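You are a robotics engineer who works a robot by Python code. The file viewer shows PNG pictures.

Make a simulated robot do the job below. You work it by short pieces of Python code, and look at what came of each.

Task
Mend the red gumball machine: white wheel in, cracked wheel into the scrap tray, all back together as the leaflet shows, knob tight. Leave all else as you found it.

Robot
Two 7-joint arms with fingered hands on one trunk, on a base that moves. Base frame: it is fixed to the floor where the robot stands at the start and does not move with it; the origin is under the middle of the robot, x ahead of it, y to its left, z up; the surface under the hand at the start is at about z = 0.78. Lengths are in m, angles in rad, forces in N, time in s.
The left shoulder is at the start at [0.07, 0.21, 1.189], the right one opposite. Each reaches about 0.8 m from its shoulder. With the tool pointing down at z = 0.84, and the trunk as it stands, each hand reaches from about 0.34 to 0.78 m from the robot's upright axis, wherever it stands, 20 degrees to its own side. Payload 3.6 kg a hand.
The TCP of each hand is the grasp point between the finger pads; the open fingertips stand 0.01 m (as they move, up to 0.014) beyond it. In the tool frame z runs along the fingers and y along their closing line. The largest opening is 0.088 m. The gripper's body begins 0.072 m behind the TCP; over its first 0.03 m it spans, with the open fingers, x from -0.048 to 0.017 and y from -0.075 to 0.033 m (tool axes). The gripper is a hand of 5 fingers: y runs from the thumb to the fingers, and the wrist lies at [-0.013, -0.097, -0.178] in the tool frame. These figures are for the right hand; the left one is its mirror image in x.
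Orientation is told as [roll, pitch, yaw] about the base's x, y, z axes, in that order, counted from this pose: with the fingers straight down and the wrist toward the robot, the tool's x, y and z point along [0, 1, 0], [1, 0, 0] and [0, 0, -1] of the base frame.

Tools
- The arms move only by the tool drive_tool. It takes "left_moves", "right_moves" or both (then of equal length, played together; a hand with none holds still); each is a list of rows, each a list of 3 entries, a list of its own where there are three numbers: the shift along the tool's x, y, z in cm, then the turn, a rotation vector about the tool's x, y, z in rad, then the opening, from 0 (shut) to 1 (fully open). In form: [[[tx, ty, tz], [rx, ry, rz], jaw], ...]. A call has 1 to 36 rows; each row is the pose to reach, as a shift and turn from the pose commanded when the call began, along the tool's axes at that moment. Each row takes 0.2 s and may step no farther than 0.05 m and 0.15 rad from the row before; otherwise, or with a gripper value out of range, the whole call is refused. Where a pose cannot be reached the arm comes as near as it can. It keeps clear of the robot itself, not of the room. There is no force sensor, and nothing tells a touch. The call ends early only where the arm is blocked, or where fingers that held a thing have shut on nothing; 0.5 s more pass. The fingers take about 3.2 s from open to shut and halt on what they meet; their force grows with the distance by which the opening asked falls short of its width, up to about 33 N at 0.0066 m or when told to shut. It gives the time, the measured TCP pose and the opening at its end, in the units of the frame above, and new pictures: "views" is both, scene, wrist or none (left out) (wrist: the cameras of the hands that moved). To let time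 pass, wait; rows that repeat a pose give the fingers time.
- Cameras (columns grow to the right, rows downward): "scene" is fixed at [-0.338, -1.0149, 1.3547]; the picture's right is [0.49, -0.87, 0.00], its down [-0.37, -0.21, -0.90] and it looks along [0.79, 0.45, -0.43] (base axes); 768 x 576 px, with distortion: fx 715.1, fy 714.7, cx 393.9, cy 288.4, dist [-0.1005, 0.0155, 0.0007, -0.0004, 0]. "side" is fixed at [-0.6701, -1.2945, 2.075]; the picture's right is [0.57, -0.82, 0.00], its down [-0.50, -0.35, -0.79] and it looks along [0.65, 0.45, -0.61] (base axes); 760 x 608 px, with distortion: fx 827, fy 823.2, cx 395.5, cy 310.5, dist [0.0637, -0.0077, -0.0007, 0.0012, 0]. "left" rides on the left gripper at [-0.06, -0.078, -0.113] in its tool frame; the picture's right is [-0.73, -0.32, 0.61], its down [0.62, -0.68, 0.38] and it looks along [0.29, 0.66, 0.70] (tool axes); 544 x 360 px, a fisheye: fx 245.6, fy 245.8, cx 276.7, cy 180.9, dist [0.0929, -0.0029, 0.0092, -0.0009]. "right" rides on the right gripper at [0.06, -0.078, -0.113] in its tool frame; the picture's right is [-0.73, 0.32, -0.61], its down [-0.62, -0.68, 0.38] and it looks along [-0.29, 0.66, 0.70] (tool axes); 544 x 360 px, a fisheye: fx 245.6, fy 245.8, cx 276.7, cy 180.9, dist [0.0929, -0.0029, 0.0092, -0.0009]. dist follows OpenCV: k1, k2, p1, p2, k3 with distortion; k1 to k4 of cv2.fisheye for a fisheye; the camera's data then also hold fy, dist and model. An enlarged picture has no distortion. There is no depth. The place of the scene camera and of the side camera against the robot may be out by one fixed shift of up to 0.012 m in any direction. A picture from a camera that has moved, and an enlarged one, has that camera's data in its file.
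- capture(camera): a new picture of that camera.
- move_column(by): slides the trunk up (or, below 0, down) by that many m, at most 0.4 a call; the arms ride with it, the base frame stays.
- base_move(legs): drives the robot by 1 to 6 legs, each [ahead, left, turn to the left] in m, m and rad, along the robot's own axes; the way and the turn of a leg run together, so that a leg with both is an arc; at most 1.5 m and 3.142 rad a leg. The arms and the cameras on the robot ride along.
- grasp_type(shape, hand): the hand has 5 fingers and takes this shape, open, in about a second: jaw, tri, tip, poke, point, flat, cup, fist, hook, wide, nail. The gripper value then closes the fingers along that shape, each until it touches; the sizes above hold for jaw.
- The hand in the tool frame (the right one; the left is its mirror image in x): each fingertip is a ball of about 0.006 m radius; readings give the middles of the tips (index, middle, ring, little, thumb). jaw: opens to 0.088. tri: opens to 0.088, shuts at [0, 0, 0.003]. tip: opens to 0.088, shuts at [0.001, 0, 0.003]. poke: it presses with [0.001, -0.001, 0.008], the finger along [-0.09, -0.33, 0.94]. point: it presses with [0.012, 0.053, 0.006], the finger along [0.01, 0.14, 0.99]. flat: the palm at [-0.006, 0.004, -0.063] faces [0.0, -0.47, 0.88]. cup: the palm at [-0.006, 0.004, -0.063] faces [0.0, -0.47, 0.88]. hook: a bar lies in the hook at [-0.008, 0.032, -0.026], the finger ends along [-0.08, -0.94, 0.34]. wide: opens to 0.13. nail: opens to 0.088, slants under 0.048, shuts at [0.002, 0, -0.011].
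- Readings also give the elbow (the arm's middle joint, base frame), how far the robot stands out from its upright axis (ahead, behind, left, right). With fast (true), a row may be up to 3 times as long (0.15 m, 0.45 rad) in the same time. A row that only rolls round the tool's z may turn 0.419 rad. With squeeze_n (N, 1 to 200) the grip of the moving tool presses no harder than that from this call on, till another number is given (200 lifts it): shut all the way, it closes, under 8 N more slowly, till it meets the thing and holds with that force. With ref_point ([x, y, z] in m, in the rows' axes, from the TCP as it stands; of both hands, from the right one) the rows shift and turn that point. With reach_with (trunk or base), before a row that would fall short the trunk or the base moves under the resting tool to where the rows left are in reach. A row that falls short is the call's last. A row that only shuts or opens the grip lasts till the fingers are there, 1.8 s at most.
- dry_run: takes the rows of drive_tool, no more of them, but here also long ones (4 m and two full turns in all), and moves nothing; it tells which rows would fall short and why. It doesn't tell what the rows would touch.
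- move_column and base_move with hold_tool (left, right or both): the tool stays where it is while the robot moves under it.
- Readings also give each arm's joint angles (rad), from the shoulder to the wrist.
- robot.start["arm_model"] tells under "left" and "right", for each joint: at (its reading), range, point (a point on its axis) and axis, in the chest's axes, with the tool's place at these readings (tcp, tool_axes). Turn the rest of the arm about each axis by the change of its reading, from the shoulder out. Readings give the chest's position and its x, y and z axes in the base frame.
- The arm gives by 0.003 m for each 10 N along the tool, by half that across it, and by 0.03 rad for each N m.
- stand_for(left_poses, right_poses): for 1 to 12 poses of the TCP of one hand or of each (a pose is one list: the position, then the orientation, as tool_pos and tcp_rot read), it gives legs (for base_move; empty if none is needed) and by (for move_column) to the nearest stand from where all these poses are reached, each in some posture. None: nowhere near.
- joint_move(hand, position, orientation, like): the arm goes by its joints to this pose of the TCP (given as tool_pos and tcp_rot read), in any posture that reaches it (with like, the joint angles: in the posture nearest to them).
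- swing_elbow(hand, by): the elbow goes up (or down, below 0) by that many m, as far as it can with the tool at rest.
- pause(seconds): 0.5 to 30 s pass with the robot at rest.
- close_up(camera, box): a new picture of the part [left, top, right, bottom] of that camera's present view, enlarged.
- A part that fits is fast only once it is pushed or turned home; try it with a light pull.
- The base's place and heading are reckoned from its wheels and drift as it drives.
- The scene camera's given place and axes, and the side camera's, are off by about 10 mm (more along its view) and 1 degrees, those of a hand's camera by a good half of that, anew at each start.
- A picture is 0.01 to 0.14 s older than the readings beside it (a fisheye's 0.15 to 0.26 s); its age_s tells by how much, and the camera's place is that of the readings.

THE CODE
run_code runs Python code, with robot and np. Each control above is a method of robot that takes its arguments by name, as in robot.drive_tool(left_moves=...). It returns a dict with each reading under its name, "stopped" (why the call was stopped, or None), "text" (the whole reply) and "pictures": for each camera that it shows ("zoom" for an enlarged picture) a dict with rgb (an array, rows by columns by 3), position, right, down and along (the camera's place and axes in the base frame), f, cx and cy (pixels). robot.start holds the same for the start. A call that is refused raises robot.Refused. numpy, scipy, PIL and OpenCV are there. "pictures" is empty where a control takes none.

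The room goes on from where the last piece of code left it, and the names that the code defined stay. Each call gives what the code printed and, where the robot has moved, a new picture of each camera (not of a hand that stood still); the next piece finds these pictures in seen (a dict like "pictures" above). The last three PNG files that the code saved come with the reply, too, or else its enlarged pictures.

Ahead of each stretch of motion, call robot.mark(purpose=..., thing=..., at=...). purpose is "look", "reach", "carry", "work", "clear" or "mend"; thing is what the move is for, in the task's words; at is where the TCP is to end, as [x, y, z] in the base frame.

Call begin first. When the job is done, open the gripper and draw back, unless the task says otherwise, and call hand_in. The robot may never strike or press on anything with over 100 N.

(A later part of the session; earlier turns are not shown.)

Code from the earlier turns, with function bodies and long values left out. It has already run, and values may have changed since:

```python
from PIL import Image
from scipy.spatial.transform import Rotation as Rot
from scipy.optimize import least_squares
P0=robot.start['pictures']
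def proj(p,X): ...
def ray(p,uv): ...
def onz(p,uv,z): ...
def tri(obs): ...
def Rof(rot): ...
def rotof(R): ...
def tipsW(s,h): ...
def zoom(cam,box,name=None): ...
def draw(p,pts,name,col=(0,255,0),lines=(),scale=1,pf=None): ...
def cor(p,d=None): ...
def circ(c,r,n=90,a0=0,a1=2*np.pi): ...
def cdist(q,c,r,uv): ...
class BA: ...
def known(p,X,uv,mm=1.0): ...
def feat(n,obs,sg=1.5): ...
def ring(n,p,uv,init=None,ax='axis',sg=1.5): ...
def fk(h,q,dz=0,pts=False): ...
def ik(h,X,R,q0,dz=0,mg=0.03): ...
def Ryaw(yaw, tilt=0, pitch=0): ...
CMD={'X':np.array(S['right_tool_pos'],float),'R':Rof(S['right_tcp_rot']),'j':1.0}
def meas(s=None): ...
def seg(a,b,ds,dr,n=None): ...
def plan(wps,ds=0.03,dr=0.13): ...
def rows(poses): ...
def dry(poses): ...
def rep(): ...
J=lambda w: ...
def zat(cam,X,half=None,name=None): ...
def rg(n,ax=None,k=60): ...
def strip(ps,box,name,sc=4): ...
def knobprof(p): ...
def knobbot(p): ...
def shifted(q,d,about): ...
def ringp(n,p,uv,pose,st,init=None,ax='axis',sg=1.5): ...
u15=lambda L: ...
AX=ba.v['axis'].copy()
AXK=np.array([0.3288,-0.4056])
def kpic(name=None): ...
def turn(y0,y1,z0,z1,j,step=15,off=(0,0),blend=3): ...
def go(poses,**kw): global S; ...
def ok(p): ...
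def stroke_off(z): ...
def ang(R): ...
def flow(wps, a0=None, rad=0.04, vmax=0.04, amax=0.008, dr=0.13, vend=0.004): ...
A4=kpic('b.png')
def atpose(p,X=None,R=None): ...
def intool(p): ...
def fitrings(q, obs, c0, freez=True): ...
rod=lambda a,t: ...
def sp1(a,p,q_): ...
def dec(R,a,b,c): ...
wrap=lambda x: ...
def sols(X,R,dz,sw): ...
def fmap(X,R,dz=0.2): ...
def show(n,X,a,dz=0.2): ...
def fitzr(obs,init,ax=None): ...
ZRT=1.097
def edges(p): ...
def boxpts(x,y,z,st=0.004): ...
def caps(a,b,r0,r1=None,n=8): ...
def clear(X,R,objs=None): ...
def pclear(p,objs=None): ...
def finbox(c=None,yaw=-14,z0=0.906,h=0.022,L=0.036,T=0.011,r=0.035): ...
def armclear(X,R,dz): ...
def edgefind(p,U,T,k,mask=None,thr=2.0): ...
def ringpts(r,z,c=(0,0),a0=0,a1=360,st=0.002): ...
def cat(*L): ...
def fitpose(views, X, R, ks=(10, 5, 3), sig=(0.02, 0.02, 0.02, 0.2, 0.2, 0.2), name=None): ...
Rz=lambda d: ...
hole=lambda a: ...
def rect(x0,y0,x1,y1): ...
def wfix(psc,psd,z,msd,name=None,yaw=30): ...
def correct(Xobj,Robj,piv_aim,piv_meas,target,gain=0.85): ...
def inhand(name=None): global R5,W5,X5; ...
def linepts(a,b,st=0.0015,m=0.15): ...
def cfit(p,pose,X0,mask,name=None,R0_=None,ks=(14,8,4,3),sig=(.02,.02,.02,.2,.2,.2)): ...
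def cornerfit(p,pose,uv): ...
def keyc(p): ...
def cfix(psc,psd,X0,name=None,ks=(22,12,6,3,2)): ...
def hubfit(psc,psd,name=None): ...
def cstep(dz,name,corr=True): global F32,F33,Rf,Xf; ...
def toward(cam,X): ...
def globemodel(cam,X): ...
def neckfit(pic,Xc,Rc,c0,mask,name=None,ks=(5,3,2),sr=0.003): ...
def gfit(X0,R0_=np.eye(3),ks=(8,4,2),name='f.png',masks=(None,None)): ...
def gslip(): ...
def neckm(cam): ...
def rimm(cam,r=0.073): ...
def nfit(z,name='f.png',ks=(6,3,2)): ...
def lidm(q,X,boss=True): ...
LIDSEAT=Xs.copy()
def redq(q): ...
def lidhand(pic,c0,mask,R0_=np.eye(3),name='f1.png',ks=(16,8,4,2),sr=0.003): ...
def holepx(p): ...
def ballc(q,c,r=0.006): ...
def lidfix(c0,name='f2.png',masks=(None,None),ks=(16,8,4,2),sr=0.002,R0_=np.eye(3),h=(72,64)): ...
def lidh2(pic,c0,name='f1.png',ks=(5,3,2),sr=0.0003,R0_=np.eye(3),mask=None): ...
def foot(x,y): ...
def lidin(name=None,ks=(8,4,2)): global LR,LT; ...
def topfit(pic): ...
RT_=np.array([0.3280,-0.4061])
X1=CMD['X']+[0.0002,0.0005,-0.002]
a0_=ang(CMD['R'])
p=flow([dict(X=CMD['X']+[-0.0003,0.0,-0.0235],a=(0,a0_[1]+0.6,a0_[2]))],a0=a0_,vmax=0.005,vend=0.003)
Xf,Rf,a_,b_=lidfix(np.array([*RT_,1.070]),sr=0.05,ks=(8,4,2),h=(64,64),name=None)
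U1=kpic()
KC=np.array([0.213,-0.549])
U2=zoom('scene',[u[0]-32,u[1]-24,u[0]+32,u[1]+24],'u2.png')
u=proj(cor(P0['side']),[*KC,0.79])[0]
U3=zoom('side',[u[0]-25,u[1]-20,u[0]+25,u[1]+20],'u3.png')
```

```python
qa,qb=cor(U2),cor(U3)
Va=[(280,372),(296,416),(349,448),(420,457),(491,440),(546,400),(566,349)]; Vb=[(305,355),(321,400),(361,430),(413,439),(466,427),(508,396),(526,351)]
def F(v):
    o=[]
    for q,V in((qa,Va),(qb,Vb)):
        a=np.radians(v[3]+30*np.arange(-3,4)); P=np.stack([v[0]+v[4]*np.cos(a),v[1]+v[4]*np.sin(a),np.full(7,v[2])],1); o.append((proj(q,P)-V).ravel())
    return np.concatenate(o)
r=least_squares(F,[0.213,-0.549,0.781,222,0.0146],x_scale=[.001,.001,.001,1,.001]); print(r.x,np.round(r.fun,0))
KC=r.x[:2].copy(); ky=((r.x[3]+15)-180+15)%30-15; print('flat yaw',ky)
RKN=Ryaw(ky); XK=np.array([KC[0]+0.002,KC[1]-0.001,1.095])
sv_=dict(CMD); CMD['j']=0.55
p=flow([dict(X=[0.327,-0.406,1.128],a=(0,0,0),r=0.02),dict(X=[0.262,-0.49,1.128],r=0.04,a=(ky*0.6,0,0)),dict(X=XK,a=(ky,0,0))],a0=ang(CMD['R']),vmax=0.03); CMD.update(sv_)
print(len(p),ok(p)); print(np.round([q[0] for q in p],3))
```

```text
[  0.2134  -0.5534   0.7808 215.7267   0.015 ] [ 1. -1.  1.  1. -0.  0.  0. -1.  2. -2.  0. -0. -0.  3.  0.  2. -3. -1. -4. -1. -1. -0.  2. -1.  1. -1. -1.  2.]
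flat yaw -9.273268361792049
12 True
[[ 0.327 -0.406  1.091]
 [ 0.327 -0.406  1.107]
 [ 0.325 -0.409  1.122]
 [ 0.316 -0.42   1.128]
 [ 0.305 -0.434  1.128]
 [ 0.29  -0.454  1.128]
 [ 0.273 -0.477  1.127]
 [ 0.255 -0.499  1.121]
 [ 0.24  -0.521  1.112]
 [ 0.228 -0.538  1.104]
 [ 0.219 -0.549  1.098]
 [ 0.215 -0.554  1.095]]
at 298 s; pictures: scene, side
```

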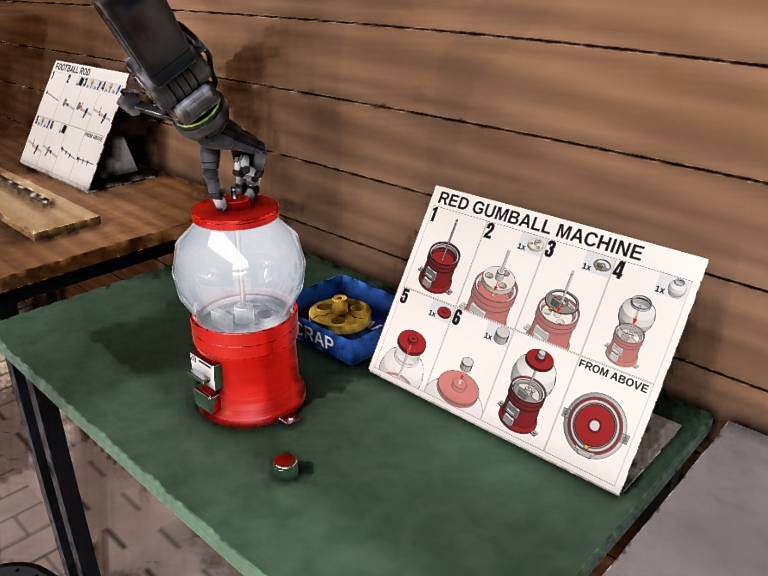

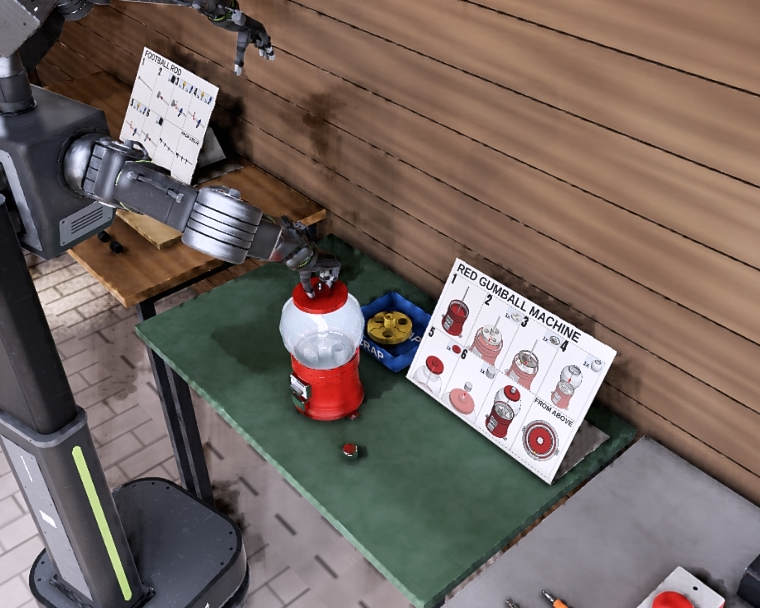

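```python
cl=clear(XK+[0,0,-0.3],RKN,dict(globe=(AX,0.089,1.07))); print(cl)
assert cl['globe'][0]>0.025
robot.mark(purpose='clear',thing='lid',at=[0.327,-0.406,1.128])
go([(CMD['X'].copy(),CMD['R'],0.55)])
robot.mark(purpose='reach',thing='knob',at=[XK[0],XK[1],0.793])
go(p)
Xf,Rf,a_,b_=lidfix(np.array([*RT_,1.070]),sr=0.05,ks=(4,2),h=(64,64),name=None)
S=robot.move_column(by=-0.275); CMD['X']=CMD['X']+[0,0,-0.275]; rep()
U4=zat('right',[*KC,0.793],half=50,name='u4.png'); U5=zat('scene',[*KC,0.81],name='u5.png')
```

```text
{'globe': (0.0628, 'fing')}
["right joints allow a turn about the tool's z of: [0.873, -0.349]"]
t 299.5 stopped None 
 pos [ 0.325  -0.4057  1.0788] err mm [-2.2  0.3 -2.5] rot err deg [-0.01 -0.19 -0.17] w 0.0482 
 q [0.939, 1.899, -1.639, 2.321, 0.508, -0.475, 1.098] elbow [0.0138, -0.5115, 1.4337] chest [0.0025, -0.0031, 1.3942] 
 tips [[0.0068, 0.0294, 0.0034], [-0.0072, 0.0293, 0.003], [0.0001, -0.031, 0.0022]]
["right joints allow a turn about the tool's z of: [2.618, -5.236]"]
t 302.5 stopped None 
 pos [ 0.214  -0.5547  1.0918] err mm [-1.4 -0.3 -3.2] rot err deg [-0.03 -0.17  0.22] w 0.0481 
 q [0.703, 2.204, -1.724, 2.044, 0.867, 0.098, 0.749] elbow [-0.0371, -0.4767, 1.5117] chest [0.0021, -0.0033, 1.394] 
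 tips [[0.0068, 0.0294, 0.0034], [-0.0072, 0.0293, 0.003], [0.0001, -0.031, 0.0022]]
lid fixed [ 0.3292 -0.4047  1.069 ] [-0.0076 -0.0054  1.    ] 0.25
t 306.5 stopped None 
 pos [ 0.2147 -0.554   0.8169] err mm [-0.7  0.4 -3.1] rot err deg [-0.08 -0.16  0.22] w 0.0481 
 q [0.691, 2.204, -1.714, 2.046, 0.901, 0.099, 0.719] elbow [-0.0344, -0.475, 1.2393] chest [0.0024, -0.0021, 1.1177] 
 tips [[0.0068, 0.0294, 0.0034], [-0.0072, 0.0293, 0.003], [0.0001, -0.031, 0.0022]]
at 306 s; pictures: scene, right, left, side, u4.png, u5.png
```

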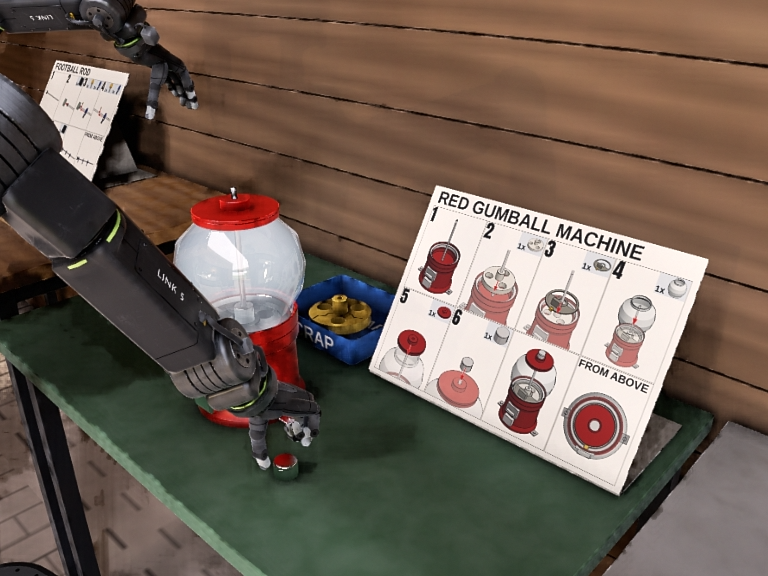

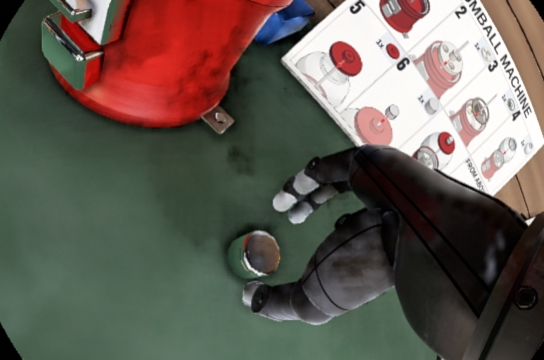

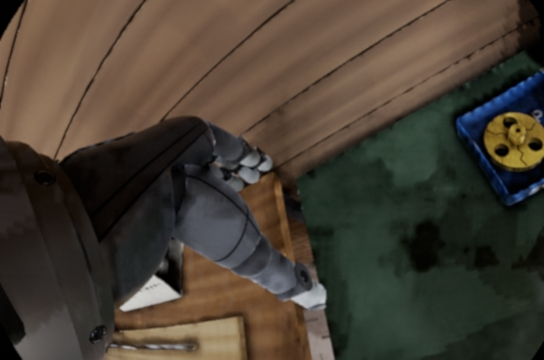

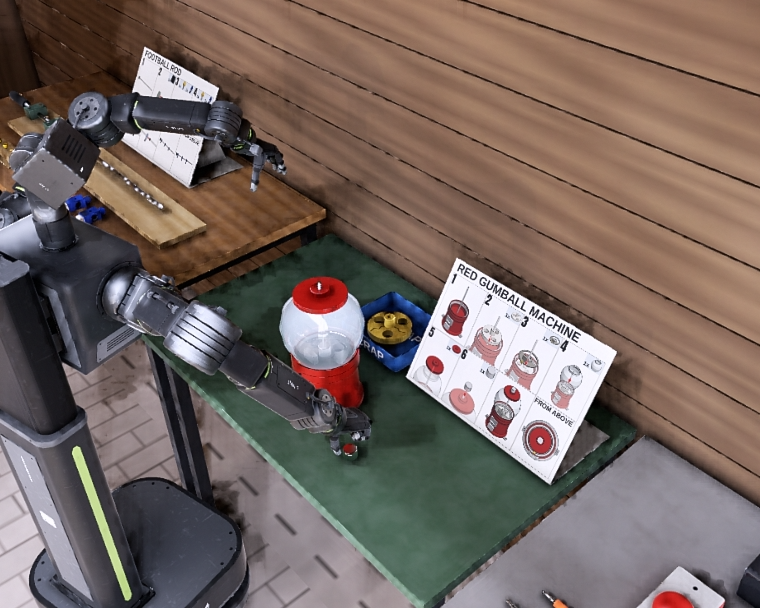

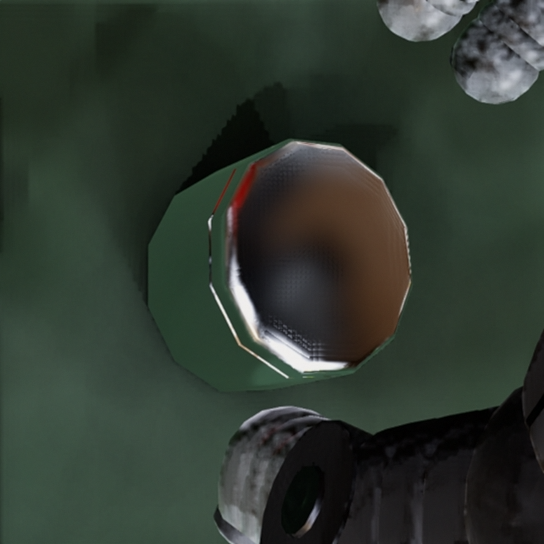

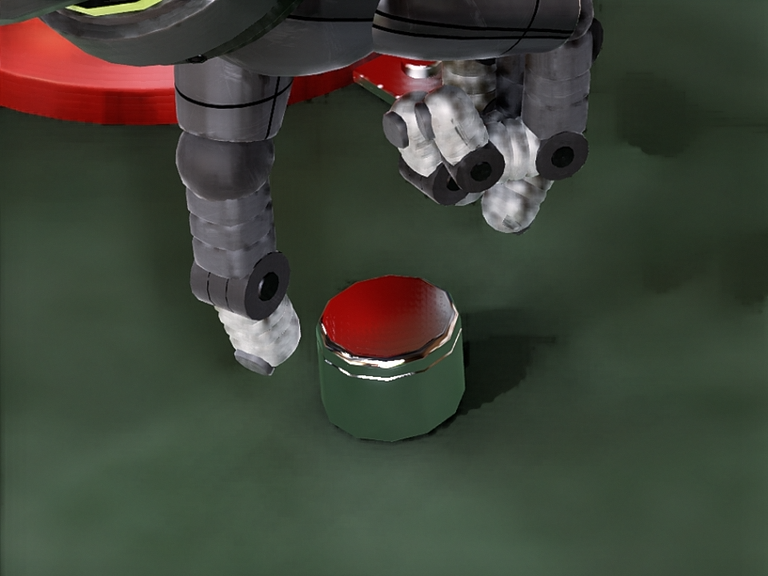

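```python
def knobv(X,R,a0,z,r,ks):
    a=np.radians(a0+30*np.array(ks)); return X+np.stack([r*np.cos(a),r*np.sin(a),np.full(len(a),z)],1)@R.T
def kfitv(obs,X0,a0,tilt=0.002):
    # obs: (camera, z, r, pixels): each pixel is matched to the nearest corner
    def F(v):
        R_=Rot.from_rotvec([v[4],v[5],0]).as_matrix(); o=[]
        for q,z,r,V in obs:
            U=proj(q,knobv(v[:3],R_,v[3],z,r,range(12))); V=np.array(V,float); i=np.linalg.norm(U[None]-V[:,None],axis=2).argmin(1); o.append((U[i]-V).ravel())
        return np.concatenate(o+[v[4:]/tilt])
    r=least_squares(F,[*X0,a0,0,0],x_scale=[.001,.001,.001,1,.01,.01]); return r.x,np.round(r.fun,0)
q=atpose(U4)
v,res=kfitv([(q,0.0003,0.015,[(175,196),(148,246),(149,307),(174,361),(222,391)]),(q,0.0172,0.015,[(236,169),(210,221),(211,285),(240,345),(289,378)]),(q,0.0208,0.0143,[(340,145),(383,179),(406,227),(411,283),(392,337)])],[KC[0]+0.001,KC[1]-0.001,0.784],215.7)
print(v,res,'in tool',np.round(CMD['R'].T@(v[:3]-CMD['X'])*1000,1))
draw(q,np.concatenate([knobv(v[:3],np.eye(3),v[3],z,r,range(12)) for z,r in((0,0.015),(0.0208,0.0143))]),'u4.png',scale=2)
```

```text
[  0.2141  -0.5565   0.7828 215.4119  -0.0021  -0.0015] [-2.  1. -0.  0. -2. -0. -0. -0. -3. -0.  1.  0.  1.  0.  1.  1.  1. -1. -0. -1.  2.  2. -1. -1.  1.  0.  1.  1.  2. -2. -1. -1.] in tool [-2.3 -0.9 37.2]
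at 306 s; pictures: u4.png
```

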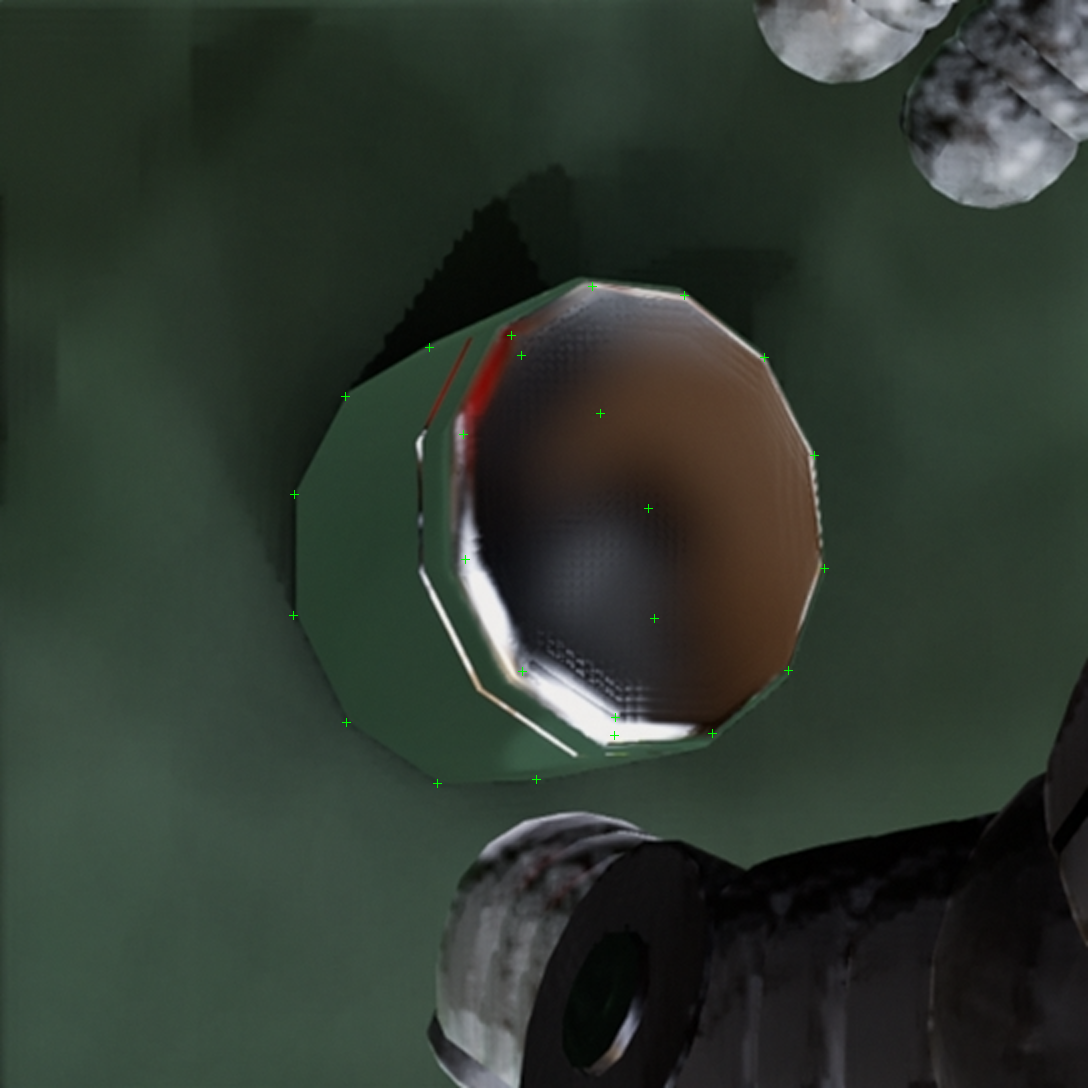

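```python
X1=CMD['X']+CMD['R']@np.array([-0.0005,-0.0013,0.0262])
p=flow([dict(X=X1,j=0.45)],vmax=0.008,vend=0.004)
if ok(p):
    go(p+[(X1,CMD['R'],0)],squeeze_n=12)
    KBX=[235,195,335,295]
    U6=zoom('right',KBX,'u4.png'); U7=zat('scene',[*KC,0.80],name='u5.png')
    q=atpose(U6); KT=np.array([-0.0018,0.0005,0.011]); Xk=CMD['X']+CMD['R']@KT
    draw(q,np.concatenate([knobv(Xk,np.eye(3),215.5,z,r,range(12)) for z,r in((0,0.015),(0.0208,0.0143))]),'u4.png',scale=2)
```

```text
["right joints allow a turn about the tool's z of: [2.618, -5.061]"]
t 309.2 stopped None 
 pos [ 0.2122 -0.5531  0.7909] err mm [-1.8  1.6 -2.9] rot err deg [-0.03 -0.17  0.22] w 0.0212 
 q [0.843, 2.15, -1.843, 2.004, 0.89, 0.059, 0.661] elbow [-0.0433, -0.4826, 1.2082] chest [0.0024, -0.0021, 1.1177] 
 tips [[0.0067, 0.0163, 0.0042], [-0.0079, 0.0177, 0.0032], [0.0002, -0.0176, 0.0024]]
at 309 s; pictures: scene, right, side, u5.png, u4.png
```

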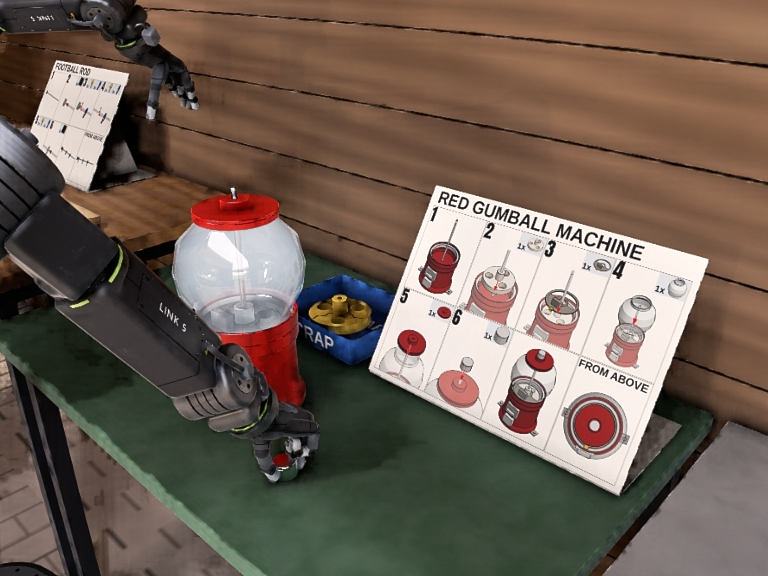

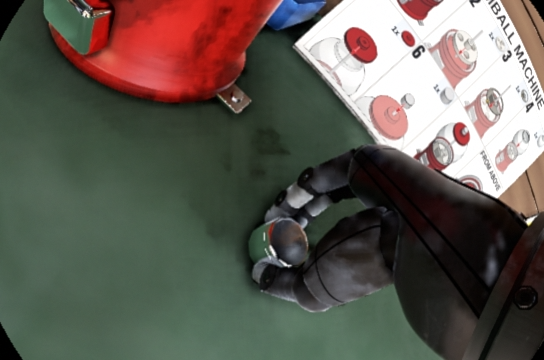

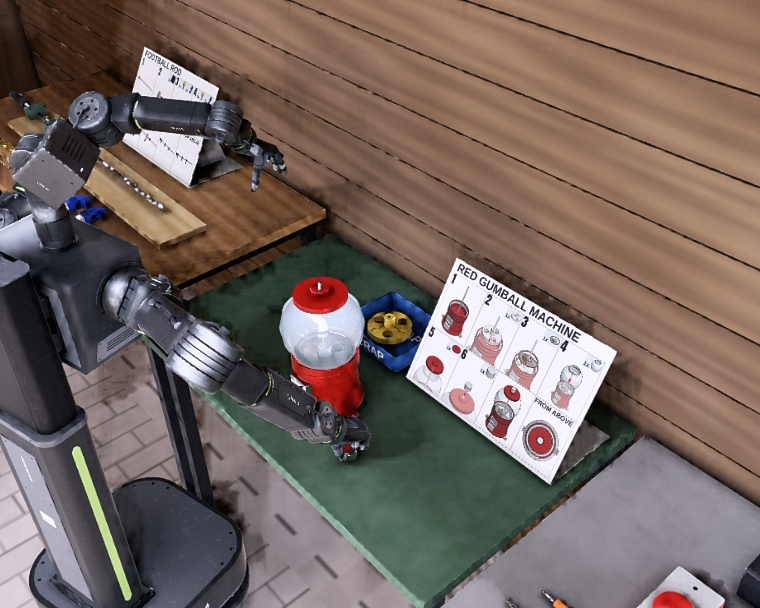

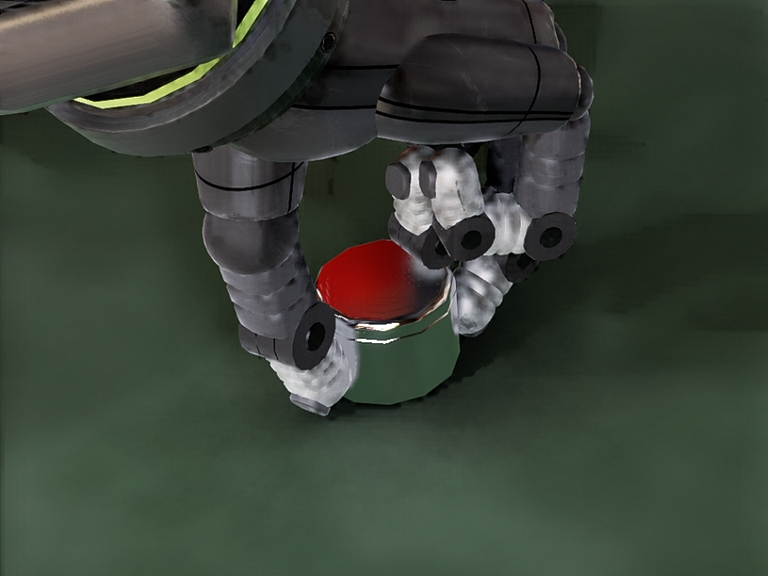

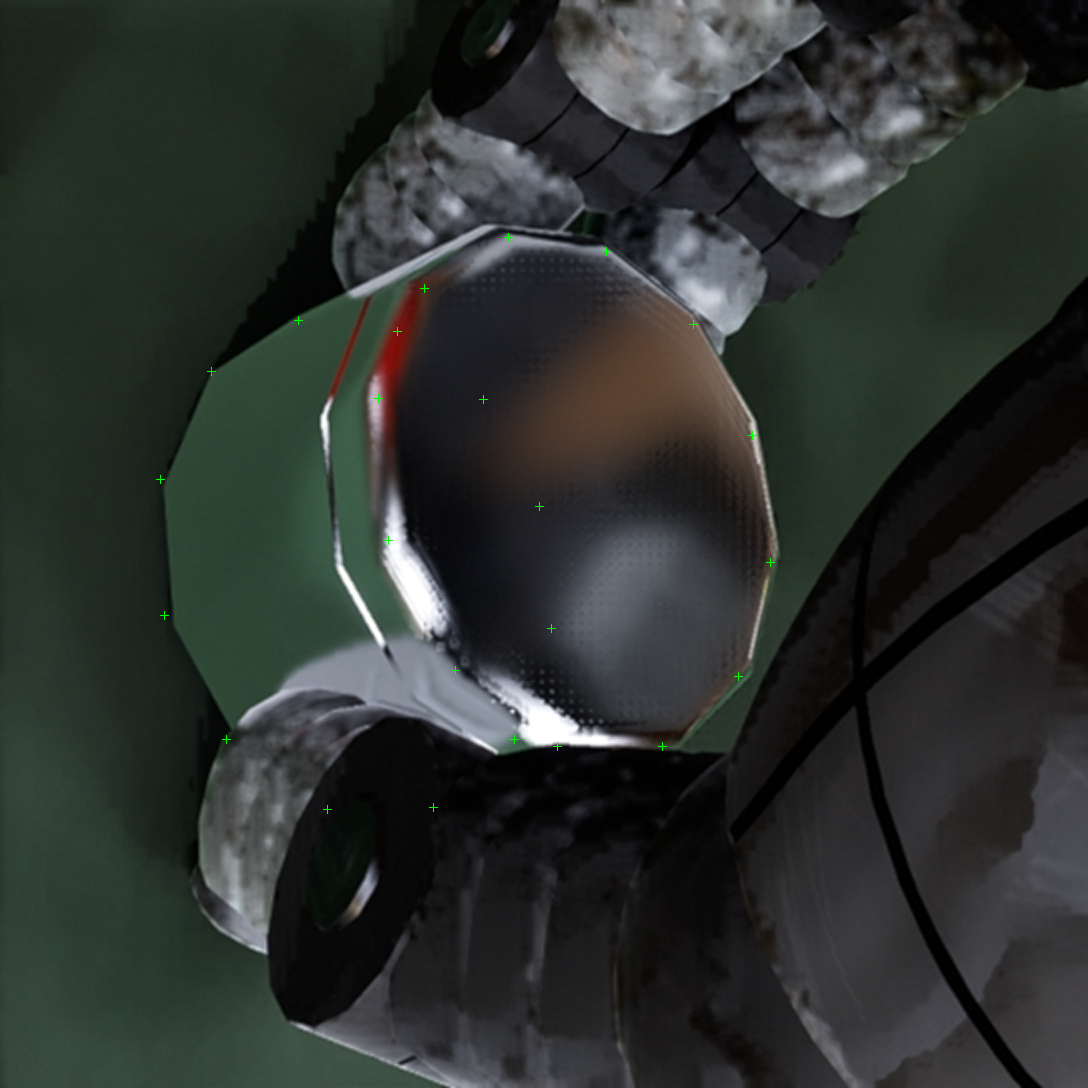

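```python
robot.mark(purpose='carry',thing='knob',at=[0.3288,-0.4056,1.098])
S=robot.move_column(by=0.272); CMD['X']=CMD['X']+[0,0,0.272]; rep()
U8=zoom('right',KBX); strip([U6,U8],[0,0,544,544],'u4.png',1)
ZH=1.125
X60=np.array([*AXK,ZH])-Ryaw(65)@np.array([-0.0015,0,0])
p1=flow([dict(X=[0.235,-0.525,1.13],a=(15,0,0),r=0.035),dict(X=X60,a=(65,0,0))],a0=(ky,0,0),vmax=0.028,vend=0.008)
sv_=dict(CMD); CMD['X'],CMD['R']=p1[-1][:2]; p2=turn(65,305,ZH,ZH-0.008,0,step=20,off=(-0.0015,0)); CMD.update(sv_)
print(len(p1),len(p2),ok(p1+p2)); print(np.round([q[0] for q in p1],3))
```

```text
t 313.2 stopped None 
 pos [ 0.2136 -0.5526  1.0623] err mm [-0.4  2.1 -3.5] rot err deg [-0.03 -0.17  0.22] w 0.021 
 q [0.84, 2.147, -1.845, 2.004, 0.963, 0.061, 0.59] elbow [-0.041, -0.4831, 1.4823] chest [0.0029, -0.0017, 1.392] 
 tips [[0.0073, 0.0165, 0.0046], [-0.0079, 0.0177, 0.0032], [0.0004, -0.018, 0.0019]]
right hand would fall short: row 19, 20, 21, 22 (row 19: joint 6, 7 at its end (1 is at the shoulder); short by 0.001 m and 1.03 rad; another posture of the arm reaches the last pose; with reach_with the robot looks for a place from which the rows are in reach)
right fingertips at the last pose, as now bent (base frame): [[0.344, -0.413, 1.11], [0.333, -0.421, 1.111], [0.309, -0.411, 1.169], [0.301, -0.416, 1.173], [0.319, -0.387, 1.112]]
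13 12 False
[[ 0.216 -0.552  1.072]
 [ 0.22  -0.547  1.083]
 [ 0.225 -0.539  1.099]
 [ 0.232 -0.53   1.115]
 [ 0.241 -0.518  1.124]
 [ 0.251 -0.504  1.129]
 [ 0.264 -0.488  1.128]
 [ 0.276 -0.471  1.128]
 [ 0.289 -0.455  1.127]
 [ 0.301 -0.439  1.126]
 [ 0.313 -0.423  1.126]
 [ 0.322 -0.412  1.125]
 [ 0.327 -0.405  1.125]]
at 313 s; pictures: scene, right, left, side, u4.png
```

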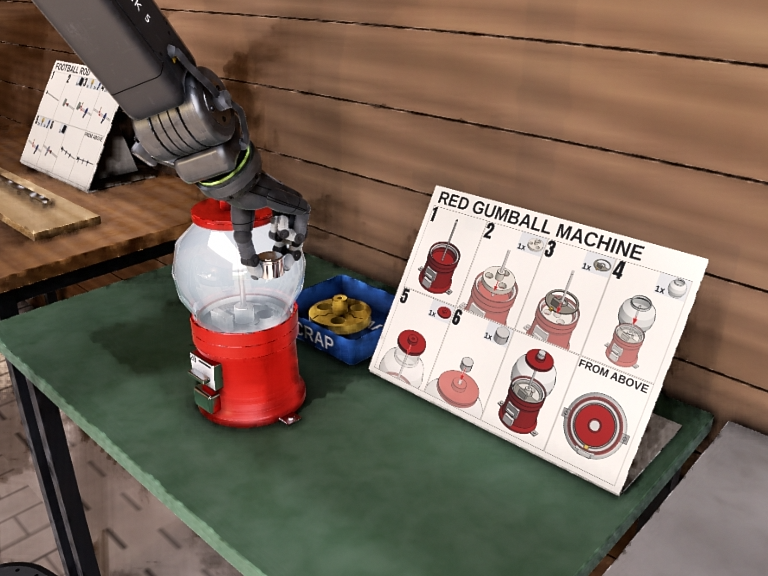

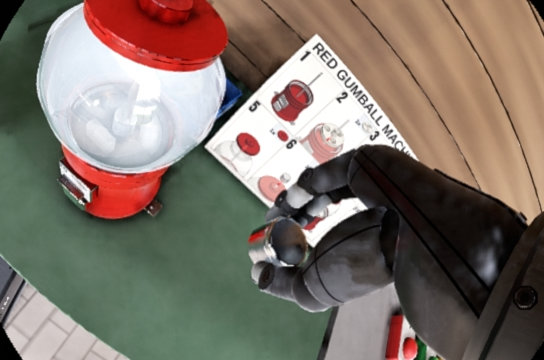

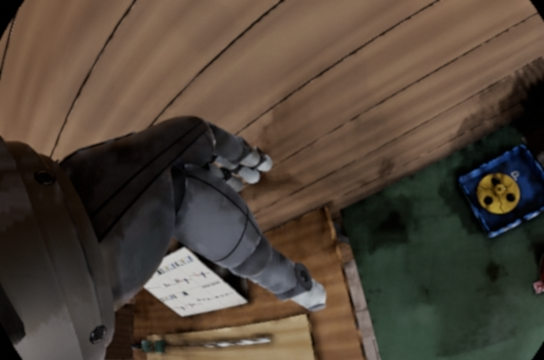

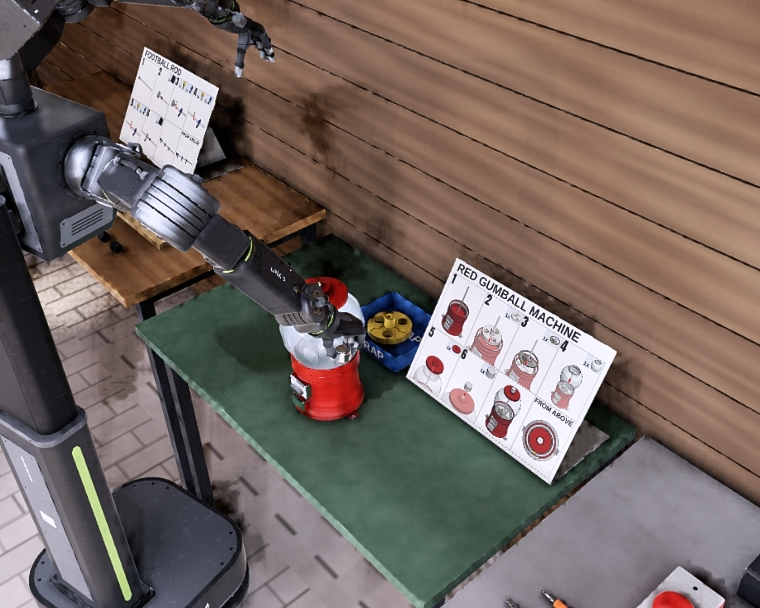

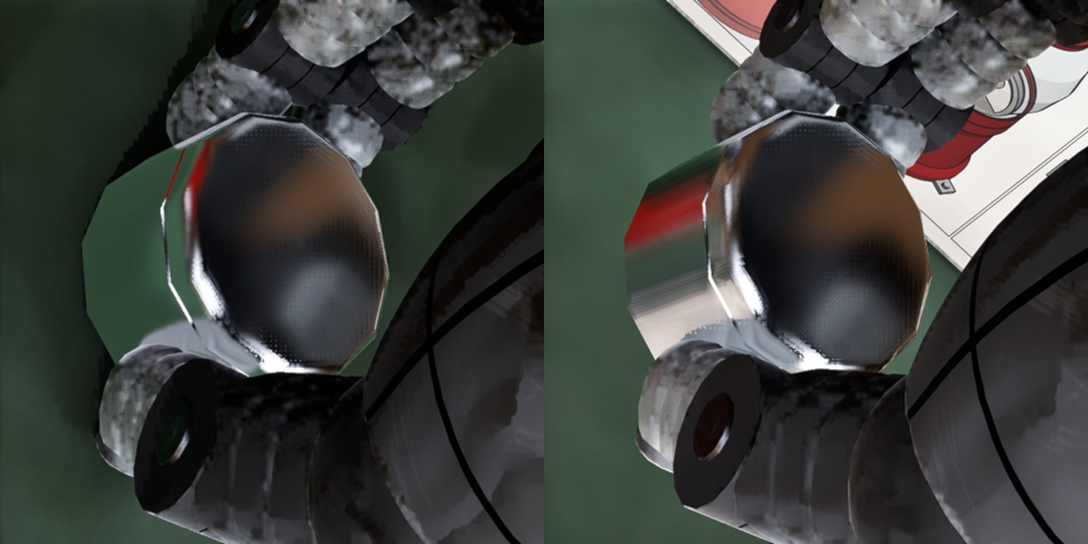

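```python
for yw in range(-25,351,30):
    print(yw)
    for sw in (100,120,140,160):
        so=[s for s in sols([*AXK,1.10],Ryaw(yw),0.202,sw) if s[0][0]<2.1]
        print('   ',sw,[np.round(s[0],1).tolist() for s in so])
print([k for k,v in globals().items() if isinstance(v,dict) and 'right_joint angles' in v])
```

```text
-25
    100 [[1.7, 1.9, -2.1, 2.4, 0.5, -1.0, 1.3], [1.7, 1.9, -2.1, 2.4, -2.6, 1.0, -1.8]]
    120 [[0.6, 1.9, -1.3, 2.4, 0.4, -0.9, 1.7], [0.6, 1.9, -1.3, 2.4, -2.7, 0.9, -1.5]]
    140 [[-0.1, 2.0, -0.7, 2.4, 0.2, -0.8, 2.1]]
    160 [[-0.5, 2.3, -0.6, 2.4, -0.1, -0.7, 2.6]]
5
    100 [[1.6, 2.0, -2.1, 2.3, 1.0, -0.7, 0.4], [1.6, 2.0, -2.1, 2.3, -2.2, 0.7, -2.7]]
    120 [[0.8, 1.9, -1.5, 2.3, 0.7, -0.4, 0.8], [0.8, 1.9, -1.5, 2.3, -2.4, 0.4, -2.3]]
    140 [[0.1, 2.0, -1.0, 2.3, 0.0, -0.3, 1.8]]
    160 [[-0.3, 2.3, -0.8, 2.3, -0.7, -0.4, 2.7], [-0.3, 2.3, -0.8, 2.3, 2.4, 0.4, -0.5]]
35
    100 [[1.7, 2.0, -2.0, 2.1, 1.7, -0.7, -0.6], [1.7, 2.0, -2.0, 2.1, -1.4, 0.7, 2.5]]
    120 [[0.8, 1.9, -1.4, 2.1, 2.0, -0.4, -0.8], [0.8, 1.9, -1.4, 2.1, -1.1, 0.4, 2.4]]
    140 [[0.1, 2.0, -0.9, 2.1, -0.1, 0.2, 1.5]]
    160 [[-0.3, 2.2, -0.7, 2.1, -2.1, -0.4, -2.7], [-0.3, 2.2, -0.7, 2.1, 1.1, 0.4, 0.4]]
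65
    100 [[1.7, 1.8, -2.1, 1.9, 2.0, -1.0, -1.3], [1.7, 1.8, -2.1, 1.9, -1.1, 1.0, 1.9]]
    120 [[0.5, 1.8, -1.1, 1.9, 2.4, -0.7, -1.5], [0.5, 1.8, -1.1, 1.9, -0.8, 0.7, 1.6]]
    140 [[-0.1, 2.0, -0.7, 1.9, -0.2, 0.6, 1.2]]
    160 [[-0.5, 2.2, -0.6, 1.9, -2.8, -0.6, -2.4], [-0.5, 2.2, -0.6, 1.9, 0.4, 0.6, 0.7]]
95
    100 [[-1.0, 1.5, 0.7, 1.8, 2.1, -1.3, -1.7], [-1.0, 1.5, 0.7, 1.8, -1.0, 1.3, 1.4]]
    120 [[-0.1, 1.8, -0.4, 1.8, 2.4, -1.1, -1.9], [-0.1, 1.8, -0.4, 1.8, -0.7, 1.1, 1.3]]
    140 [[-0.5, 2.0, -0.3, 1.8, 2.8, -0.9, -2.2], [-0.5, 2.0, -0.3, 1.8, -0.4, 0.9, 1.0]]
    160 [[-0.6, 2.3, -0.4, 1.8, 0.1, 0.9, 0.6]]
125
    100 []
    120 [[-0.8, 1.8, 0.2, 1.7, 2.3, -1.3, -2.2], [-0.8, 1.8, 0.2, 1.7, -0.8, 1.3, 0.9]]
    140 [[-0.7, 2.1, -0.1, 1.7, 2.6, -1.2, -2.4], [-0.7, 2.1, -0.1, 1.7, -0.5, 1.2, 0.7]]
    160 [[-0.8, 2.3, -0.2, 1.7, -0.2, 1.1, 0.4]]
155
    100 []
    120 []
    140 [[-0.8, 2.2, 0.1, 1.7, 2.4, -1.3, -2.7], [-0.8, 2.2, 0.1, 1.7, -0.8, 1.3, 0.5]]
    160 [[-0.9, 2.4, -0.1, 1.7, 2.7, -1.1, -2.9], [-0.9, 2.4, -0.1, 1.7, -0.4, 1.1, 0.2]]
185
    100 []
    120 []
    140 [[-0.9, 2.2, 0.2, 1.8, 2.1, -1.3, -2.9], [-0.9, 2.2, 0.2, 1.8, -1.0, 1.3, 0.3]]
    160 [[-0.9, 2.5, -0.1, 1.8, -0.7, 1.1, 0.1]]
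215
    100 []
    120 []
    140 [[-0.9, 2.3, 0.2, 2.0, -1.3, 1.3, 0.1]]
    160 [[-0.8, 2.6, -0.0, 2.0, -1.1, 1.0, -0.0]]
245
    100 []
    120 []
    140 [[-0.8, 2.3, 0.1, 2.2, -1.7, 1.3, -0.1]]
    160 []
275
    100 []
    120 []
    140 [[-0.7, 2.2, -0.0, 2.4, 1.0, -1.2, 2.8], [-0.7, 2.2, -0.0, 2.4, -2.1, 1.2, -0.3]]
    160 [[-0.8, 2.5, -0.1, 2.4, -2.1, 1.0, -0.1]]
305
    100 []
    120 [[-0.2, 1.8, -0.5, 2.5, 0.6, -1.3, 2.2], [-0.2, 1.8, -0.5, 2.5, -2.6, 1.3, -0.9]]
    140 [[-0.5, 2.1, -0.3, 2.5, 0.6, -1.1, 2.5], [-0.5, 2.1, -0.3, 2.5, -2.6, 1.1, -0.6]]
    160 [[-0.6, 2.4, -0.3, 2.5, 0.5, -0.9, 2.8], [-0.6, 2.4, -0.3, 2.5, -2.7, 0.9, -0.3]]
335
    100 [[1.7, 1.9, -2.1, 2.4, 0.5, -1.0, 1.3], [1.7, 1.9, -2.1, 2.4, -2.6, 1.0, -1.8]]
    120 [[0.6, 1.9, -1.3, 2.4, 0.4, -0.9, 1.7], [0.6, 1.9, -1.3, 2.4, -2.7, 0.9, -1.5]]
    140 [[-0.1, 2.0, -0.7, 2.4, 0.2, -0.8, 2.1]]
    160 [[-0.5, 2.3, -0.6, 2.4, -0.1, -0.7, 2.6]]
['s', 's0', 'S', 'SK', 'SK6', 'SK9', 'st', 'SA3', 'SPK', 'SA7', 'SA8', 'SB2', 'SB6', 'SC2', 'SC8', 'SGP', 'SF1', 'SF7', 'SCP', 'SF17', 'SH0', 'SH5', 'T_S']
at 313 s; pictures: none, as the robot has not moved
```

```python
for nm in ('SK','SK6','SK9'): print(nm,globals()[nm]['right_joint angles'],np.round(np.degrees(globals()[nm]['right_tcp_rot'][2])))
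o_=np.array([-0.0015,0,0])
X60=np.array([*AXK,ZH])-Ryaw(105)@o_
p1=flow([dict(X=[0.228,-0.535,1.13],a=(40,0,0),r=0.03),dict(X=X60,a=(105,0,0))],a0=(ky,0,0),vmax=0.028,vend=0.02,dr=0.145)
sv_=dict(CMD); CMD['X'],CMD['R']=p1[-1][:2]; p2=turn(105,305,ZH,ZH-0.005,0,step=20,off=o_[:2]); CMD.update(sv_)
print(len(p1),len(p2),ok(p1+p2)); print(np.round([np.r_[q[0],ang(q[1])[0]] for q in p1],3))
print(pclear(p1+p2,dict(rod=(AX,0.004,ZRT),lid=(AX,0.056,1.082),globe=(AX,0.089,1.04))))
```

```text
SK [-0.756, 0.876, 0.541, 2.452, 0.482, -1.347, 0.939] -30.0
SK6 [-0.831, 2.077, 0.136, 1.726, 2.37, -1.302, -2.569] 149.0
SK9 [-0.812, 2.334, -0.099, 1.752, -0.536, 1.14, 0.323] 153.0
right hand would fall short: row 21, 22, 23, 24 (row 21: joint 6, 7 at its end (1 is at the shoulder); short by 0.001 m and 1.012 rad; another posture of the arm reaches the last pose; with reach_with the robot looks for a place from which the rows are in reach)
right fingertips at the last pose, as now bent (base frame): [[0.344, -0.413, 1.113], [0.333, -0.421, 1.114], [0.309, -0.411, 1.172], [0.301, -0.416, 1.176], [0.319, -0.387, 1.115]]
17 10 False
[[  0.215  -0.554   1.069  -6.577]
 [  0.216  -0.552   1.076  -1.77 ]
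 [  0.218  -0.549   1.085   5.126]
 [  0.22   -0.546   1.095  12.774]
 [  0.222  -0.543   1.104  19.961]
 [  0.225  -0.54    1.112  26.517]
 [  0.228  -0.535   1.119  33.073]
 [  0.233  -0.529   1.124  39.629]
 [  0.239  -0.521   1.128  46.186]
 [  0.247  -0.51    1.129  52.757]
 [  0.259  -0.495   1.128  60.237]
 [  0.271  -0.48    1.128  67.886]
 [  0.282  -0.464   1.127  75.535]
 [  0.294  -0.449   1.127  83.184]
 [  0.306  -0.434   1.126  90.833]
 [  0.317  -0.419   1.126  98.48 ]
 [  0.327  -0.406   1.125 105.   ]]
{'rod': (0.022, 'tips', 14), 'lid': (0.027, 'tips', 26), 'globe': (0.069, 'tips', 26)}
at 313 s; pictures: scene, side
```

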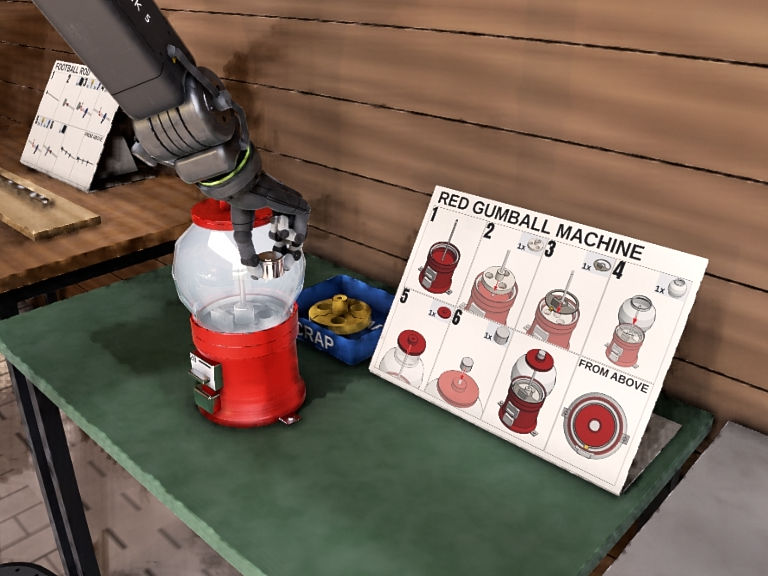

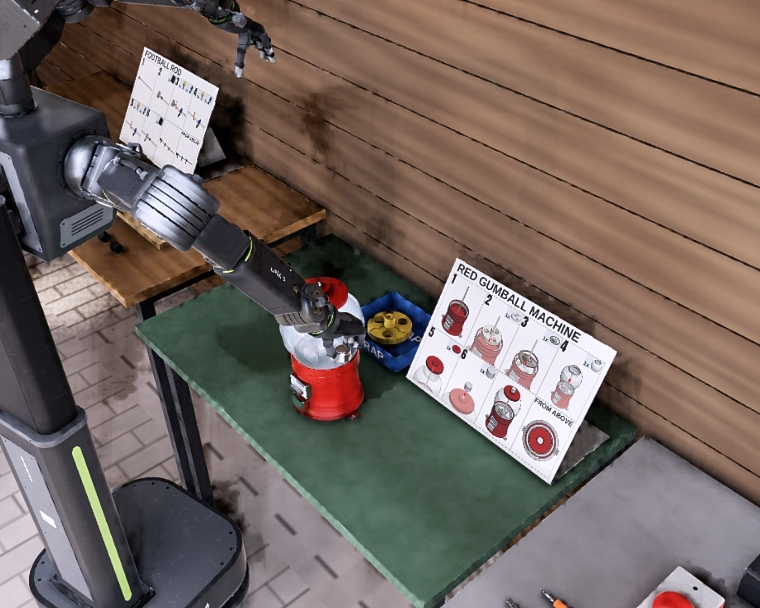

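```python
def kpath(y1,nr,dzr,yend=125):
    pr=[(CMD['X']+[0,0,dzr*(i+1)/nr],Ryaw(ky+(y1-ky)*(i+1)/nr),0) for i in range(nr)]
    sv_=dict(CMD); CMD['X'],CMD['R']=pr[-1][:2]
    Xe=np.array([*AXK,ZH])-Ryaw(yend)@o_
    p1=flow([dict(X=[0.228,-0.535,1.13],a=(y1+(yend-y1)*0.35,0,0),r=0.03),dict(X=Xe,a=(yend,0,0))],a0=(y1,0,0),vmax=0.028,vend=0.02,dr=0.145)
    CMD['X'],CMD['R']=p1[-1][:2]; p2=turn(yend,305,ZH,ZH-0.005,0,step=20,off=o_[:2]); CMD.update(sv_)
    return pr,p1,p2
for args in((30,2,0.0),(50,3,0.0),(25,5,0.0),(25,5,0.015)):
    pr,p1,p2=kpath(*args); print(args,len(pr+p1+p2)); print(robot.dry_run(right_moves=rows(pr+p1+p2))['text'].split('\n')[0][:160])
for yw in (-9,10,30,50):
    for z in (1.066,1.10):
        print(yw,z,[(sw,np.round(s[0][4:],2).tolist()) for sw in (120,130,140,150) for s in sols([0.214,-0.5547,z],Ryaw(yw),0.202,sw) if s[0][0]<2.1 and s[0][5]>0])
```

```text
(30, 2, 0.0) 25
right hand would fall short: row 19, 20, 21, 22 (row 19: joint 6, 7 at its end (1 is at the shoulder); short by 0.001 m and 1.012 rad; another posture of the ar
(50, 3, 0.0) 24
right hand would fall short: row 18, 19, 20, 21 (row 18: joint 6, 7 at its end (1 is at the shoulder); short by 0.001 m and 1.012 rad; another posture of the ar
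(25, 5, 0.0) 29
right hand would fall short: row 23, 24, 25, 26 (row 23: joint 6, 7 at its end (1 is at the shoulder); short by 0.001 m and 1.012 rad; another posture of the ar
(25, 5, 0.015) 30
right hand would fall short: row 24, 25, 26, 27 (row 24: joint 6, 7 at its end (1 is at the shoulder); short by 0.001 m and 1.012 rad; another posture of the ar
-9 1.066 [(120, [-1.49, 0.29, 2.86]), (130, [-1.28, 0.15, 2.74]), (140, [0.29, 0.05, 1.26]), (150, [1.34, 0.17, 0.3])]
-9 1.1 [(120, [-1.39, 0.33, 2.83]), (130, [-1.13, 0.19, 2.65]), (140, [-0.12, 0.09, 1.72]), (150, [1.07, 0.17, 0.6])]
10 1.066 [(120, [-0.87, 0.48, 2.02]), (130, [-0.53, 0.38, 1.75]), (140, [-0.07, 0.34, 1.37]), (150, [0.42, 0.36, 0.95])]
10 1.1 [(120, [-0.84, 0.51, 2.05]), (130, [-0.52, 0.42, 1.8]), (140, [-0.1, 0.38, 1.44]), (150, [0.36, 0.4, 1.06])]
30 1.066 [(120, [-0.7, 0.73, 1.6]), (130, [-0.45, 0.66, 1.43]), (140, [-0.17, 0.62, 1.21]), (150, [0.13, 0.62, 0.98])]
30 1.1 [(120, [-0.67, 0.77, 1.64]), (130, [-0.44, 0.7, 1.46]), (140, [-0.16, 0.66, 1.25]), (150, [0.12, 0.65, 1.02])]
50 1.066 [(120, [-0.68, 0.98, 1.32]), (130, [-0.48, 0.91, 1.19]), (140, [-0.26, 0.87, 1.04]), (150, [-0.04, 0.85, 0.87])]
50 1.1 [(120, [-0.65, 1.01, 1.36]), (130, [-0.46, 0.95, 1.22]), (140, [-0.25, 0.9, 1.07]), (150, [-0.03, 0.88, 0.9])]
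at 313 s; pictures: scene, side
```

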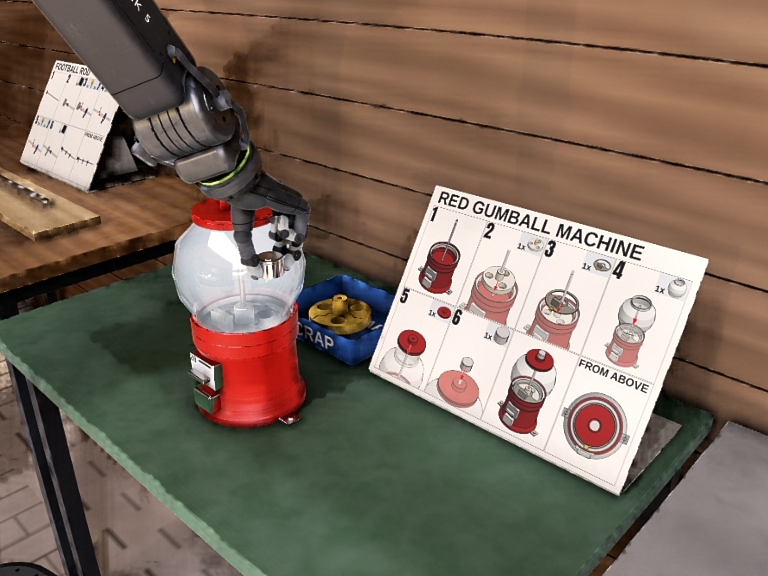

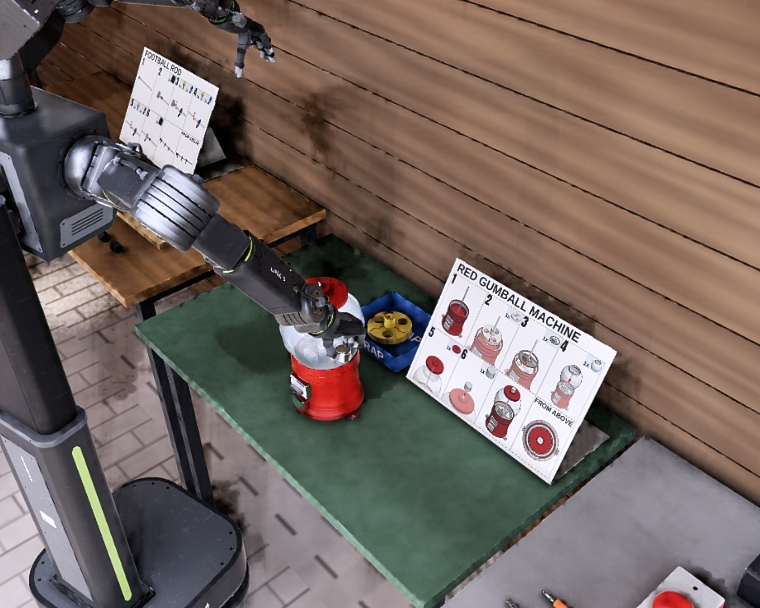

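```python
for z in (1.098,1.11,1.118,1.125):
    for dz in (0.202,0.215):
        print(z,dz,[(yw,[sw for sw in range(120,175,5) if [s for s in sols([*AXK,z],Ryaw(yw),dz,sw) if s[0][0]<2.1 and s[0][5]>0]]) for yw in (185,215,245)])
pr=[(CMD['X'],Ryaw(ky+20*(i+1)),0) for i in range(15)]; print(robot.dry_run(right_moves=rows(pr))['text'].split('\n')[0][:200])
for ZH in (1.103,1.115):
    pr,p1,p2=kpath(30,2,0.0); print(ZH,robot.dry_run(right_moves=rows(pr+p1+p2))['text'].split('\n')[0][:160])
```

```text
1.098 0.202 [(185, [135, 140, 145, 150, 155, 160]), (215, [135, 140, 145, 150, 155, 160]), (245, [135, 140, 145, 150, 155])]
1.098 0.215 [(185, [135, 140, 145, 150, 155, 160, 165]), (215, [135, 140, 145, 150, 155, 160]), (245, [135, 140, 145, 150, 155])]
1.11 0.202 [(185, [135, 140, 145, 150, 155, 160]), (215, [135, 140, 145, 150, 155]), (245, [135, 140, 145, 150, 155])]
1.11 0.215 [(185, [135, 140, 145, 150, 155, 160]), (215, [135, 140, 145, 150, 155, 160]), (245, [135, 140, 145, 150, 155])]
1.118 0.202 [(185, [135, 140, 145, 150, 155, 160]), (215, [135, 140, 145, 150, 155]), (245, [135, 140, 145, 150, 155])]
1.118 0.215 [(185, [135, 140, 145, 150, 155, 160]), (215, [135, 140, 145, 150, 155]), (245, [135, 140, 145, 150, 155])]
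1.125 0.202 [(185, [140, 145, 150, 155, 160]), (215, [140, 145, 150, 155]), (245, [135, 140, 145, 150, 155])]
1.125 0.215 [(185, [135, 140, 145, 150, 155, 160]), (215, [135, 140, 145, 150, 155]), (245, [135, 140, 145, 150, 155])]
every row is in reach
1.103 right hand would fall short: row 19, 20, 21, 22 (row 19: joint 6, 7 at its end (1 is at the shoulder); short by 0.003 m and 1.047 rad; another posture of the ar
1.115 right hand would fall short: row 19, 20, 21, 22 (row 19: joint 6, 7 at its end (1 is at the shoulder); short by 0.003 m and 1.03 rad; another posture of the arm
at 313 s; pictures: scene, side
```

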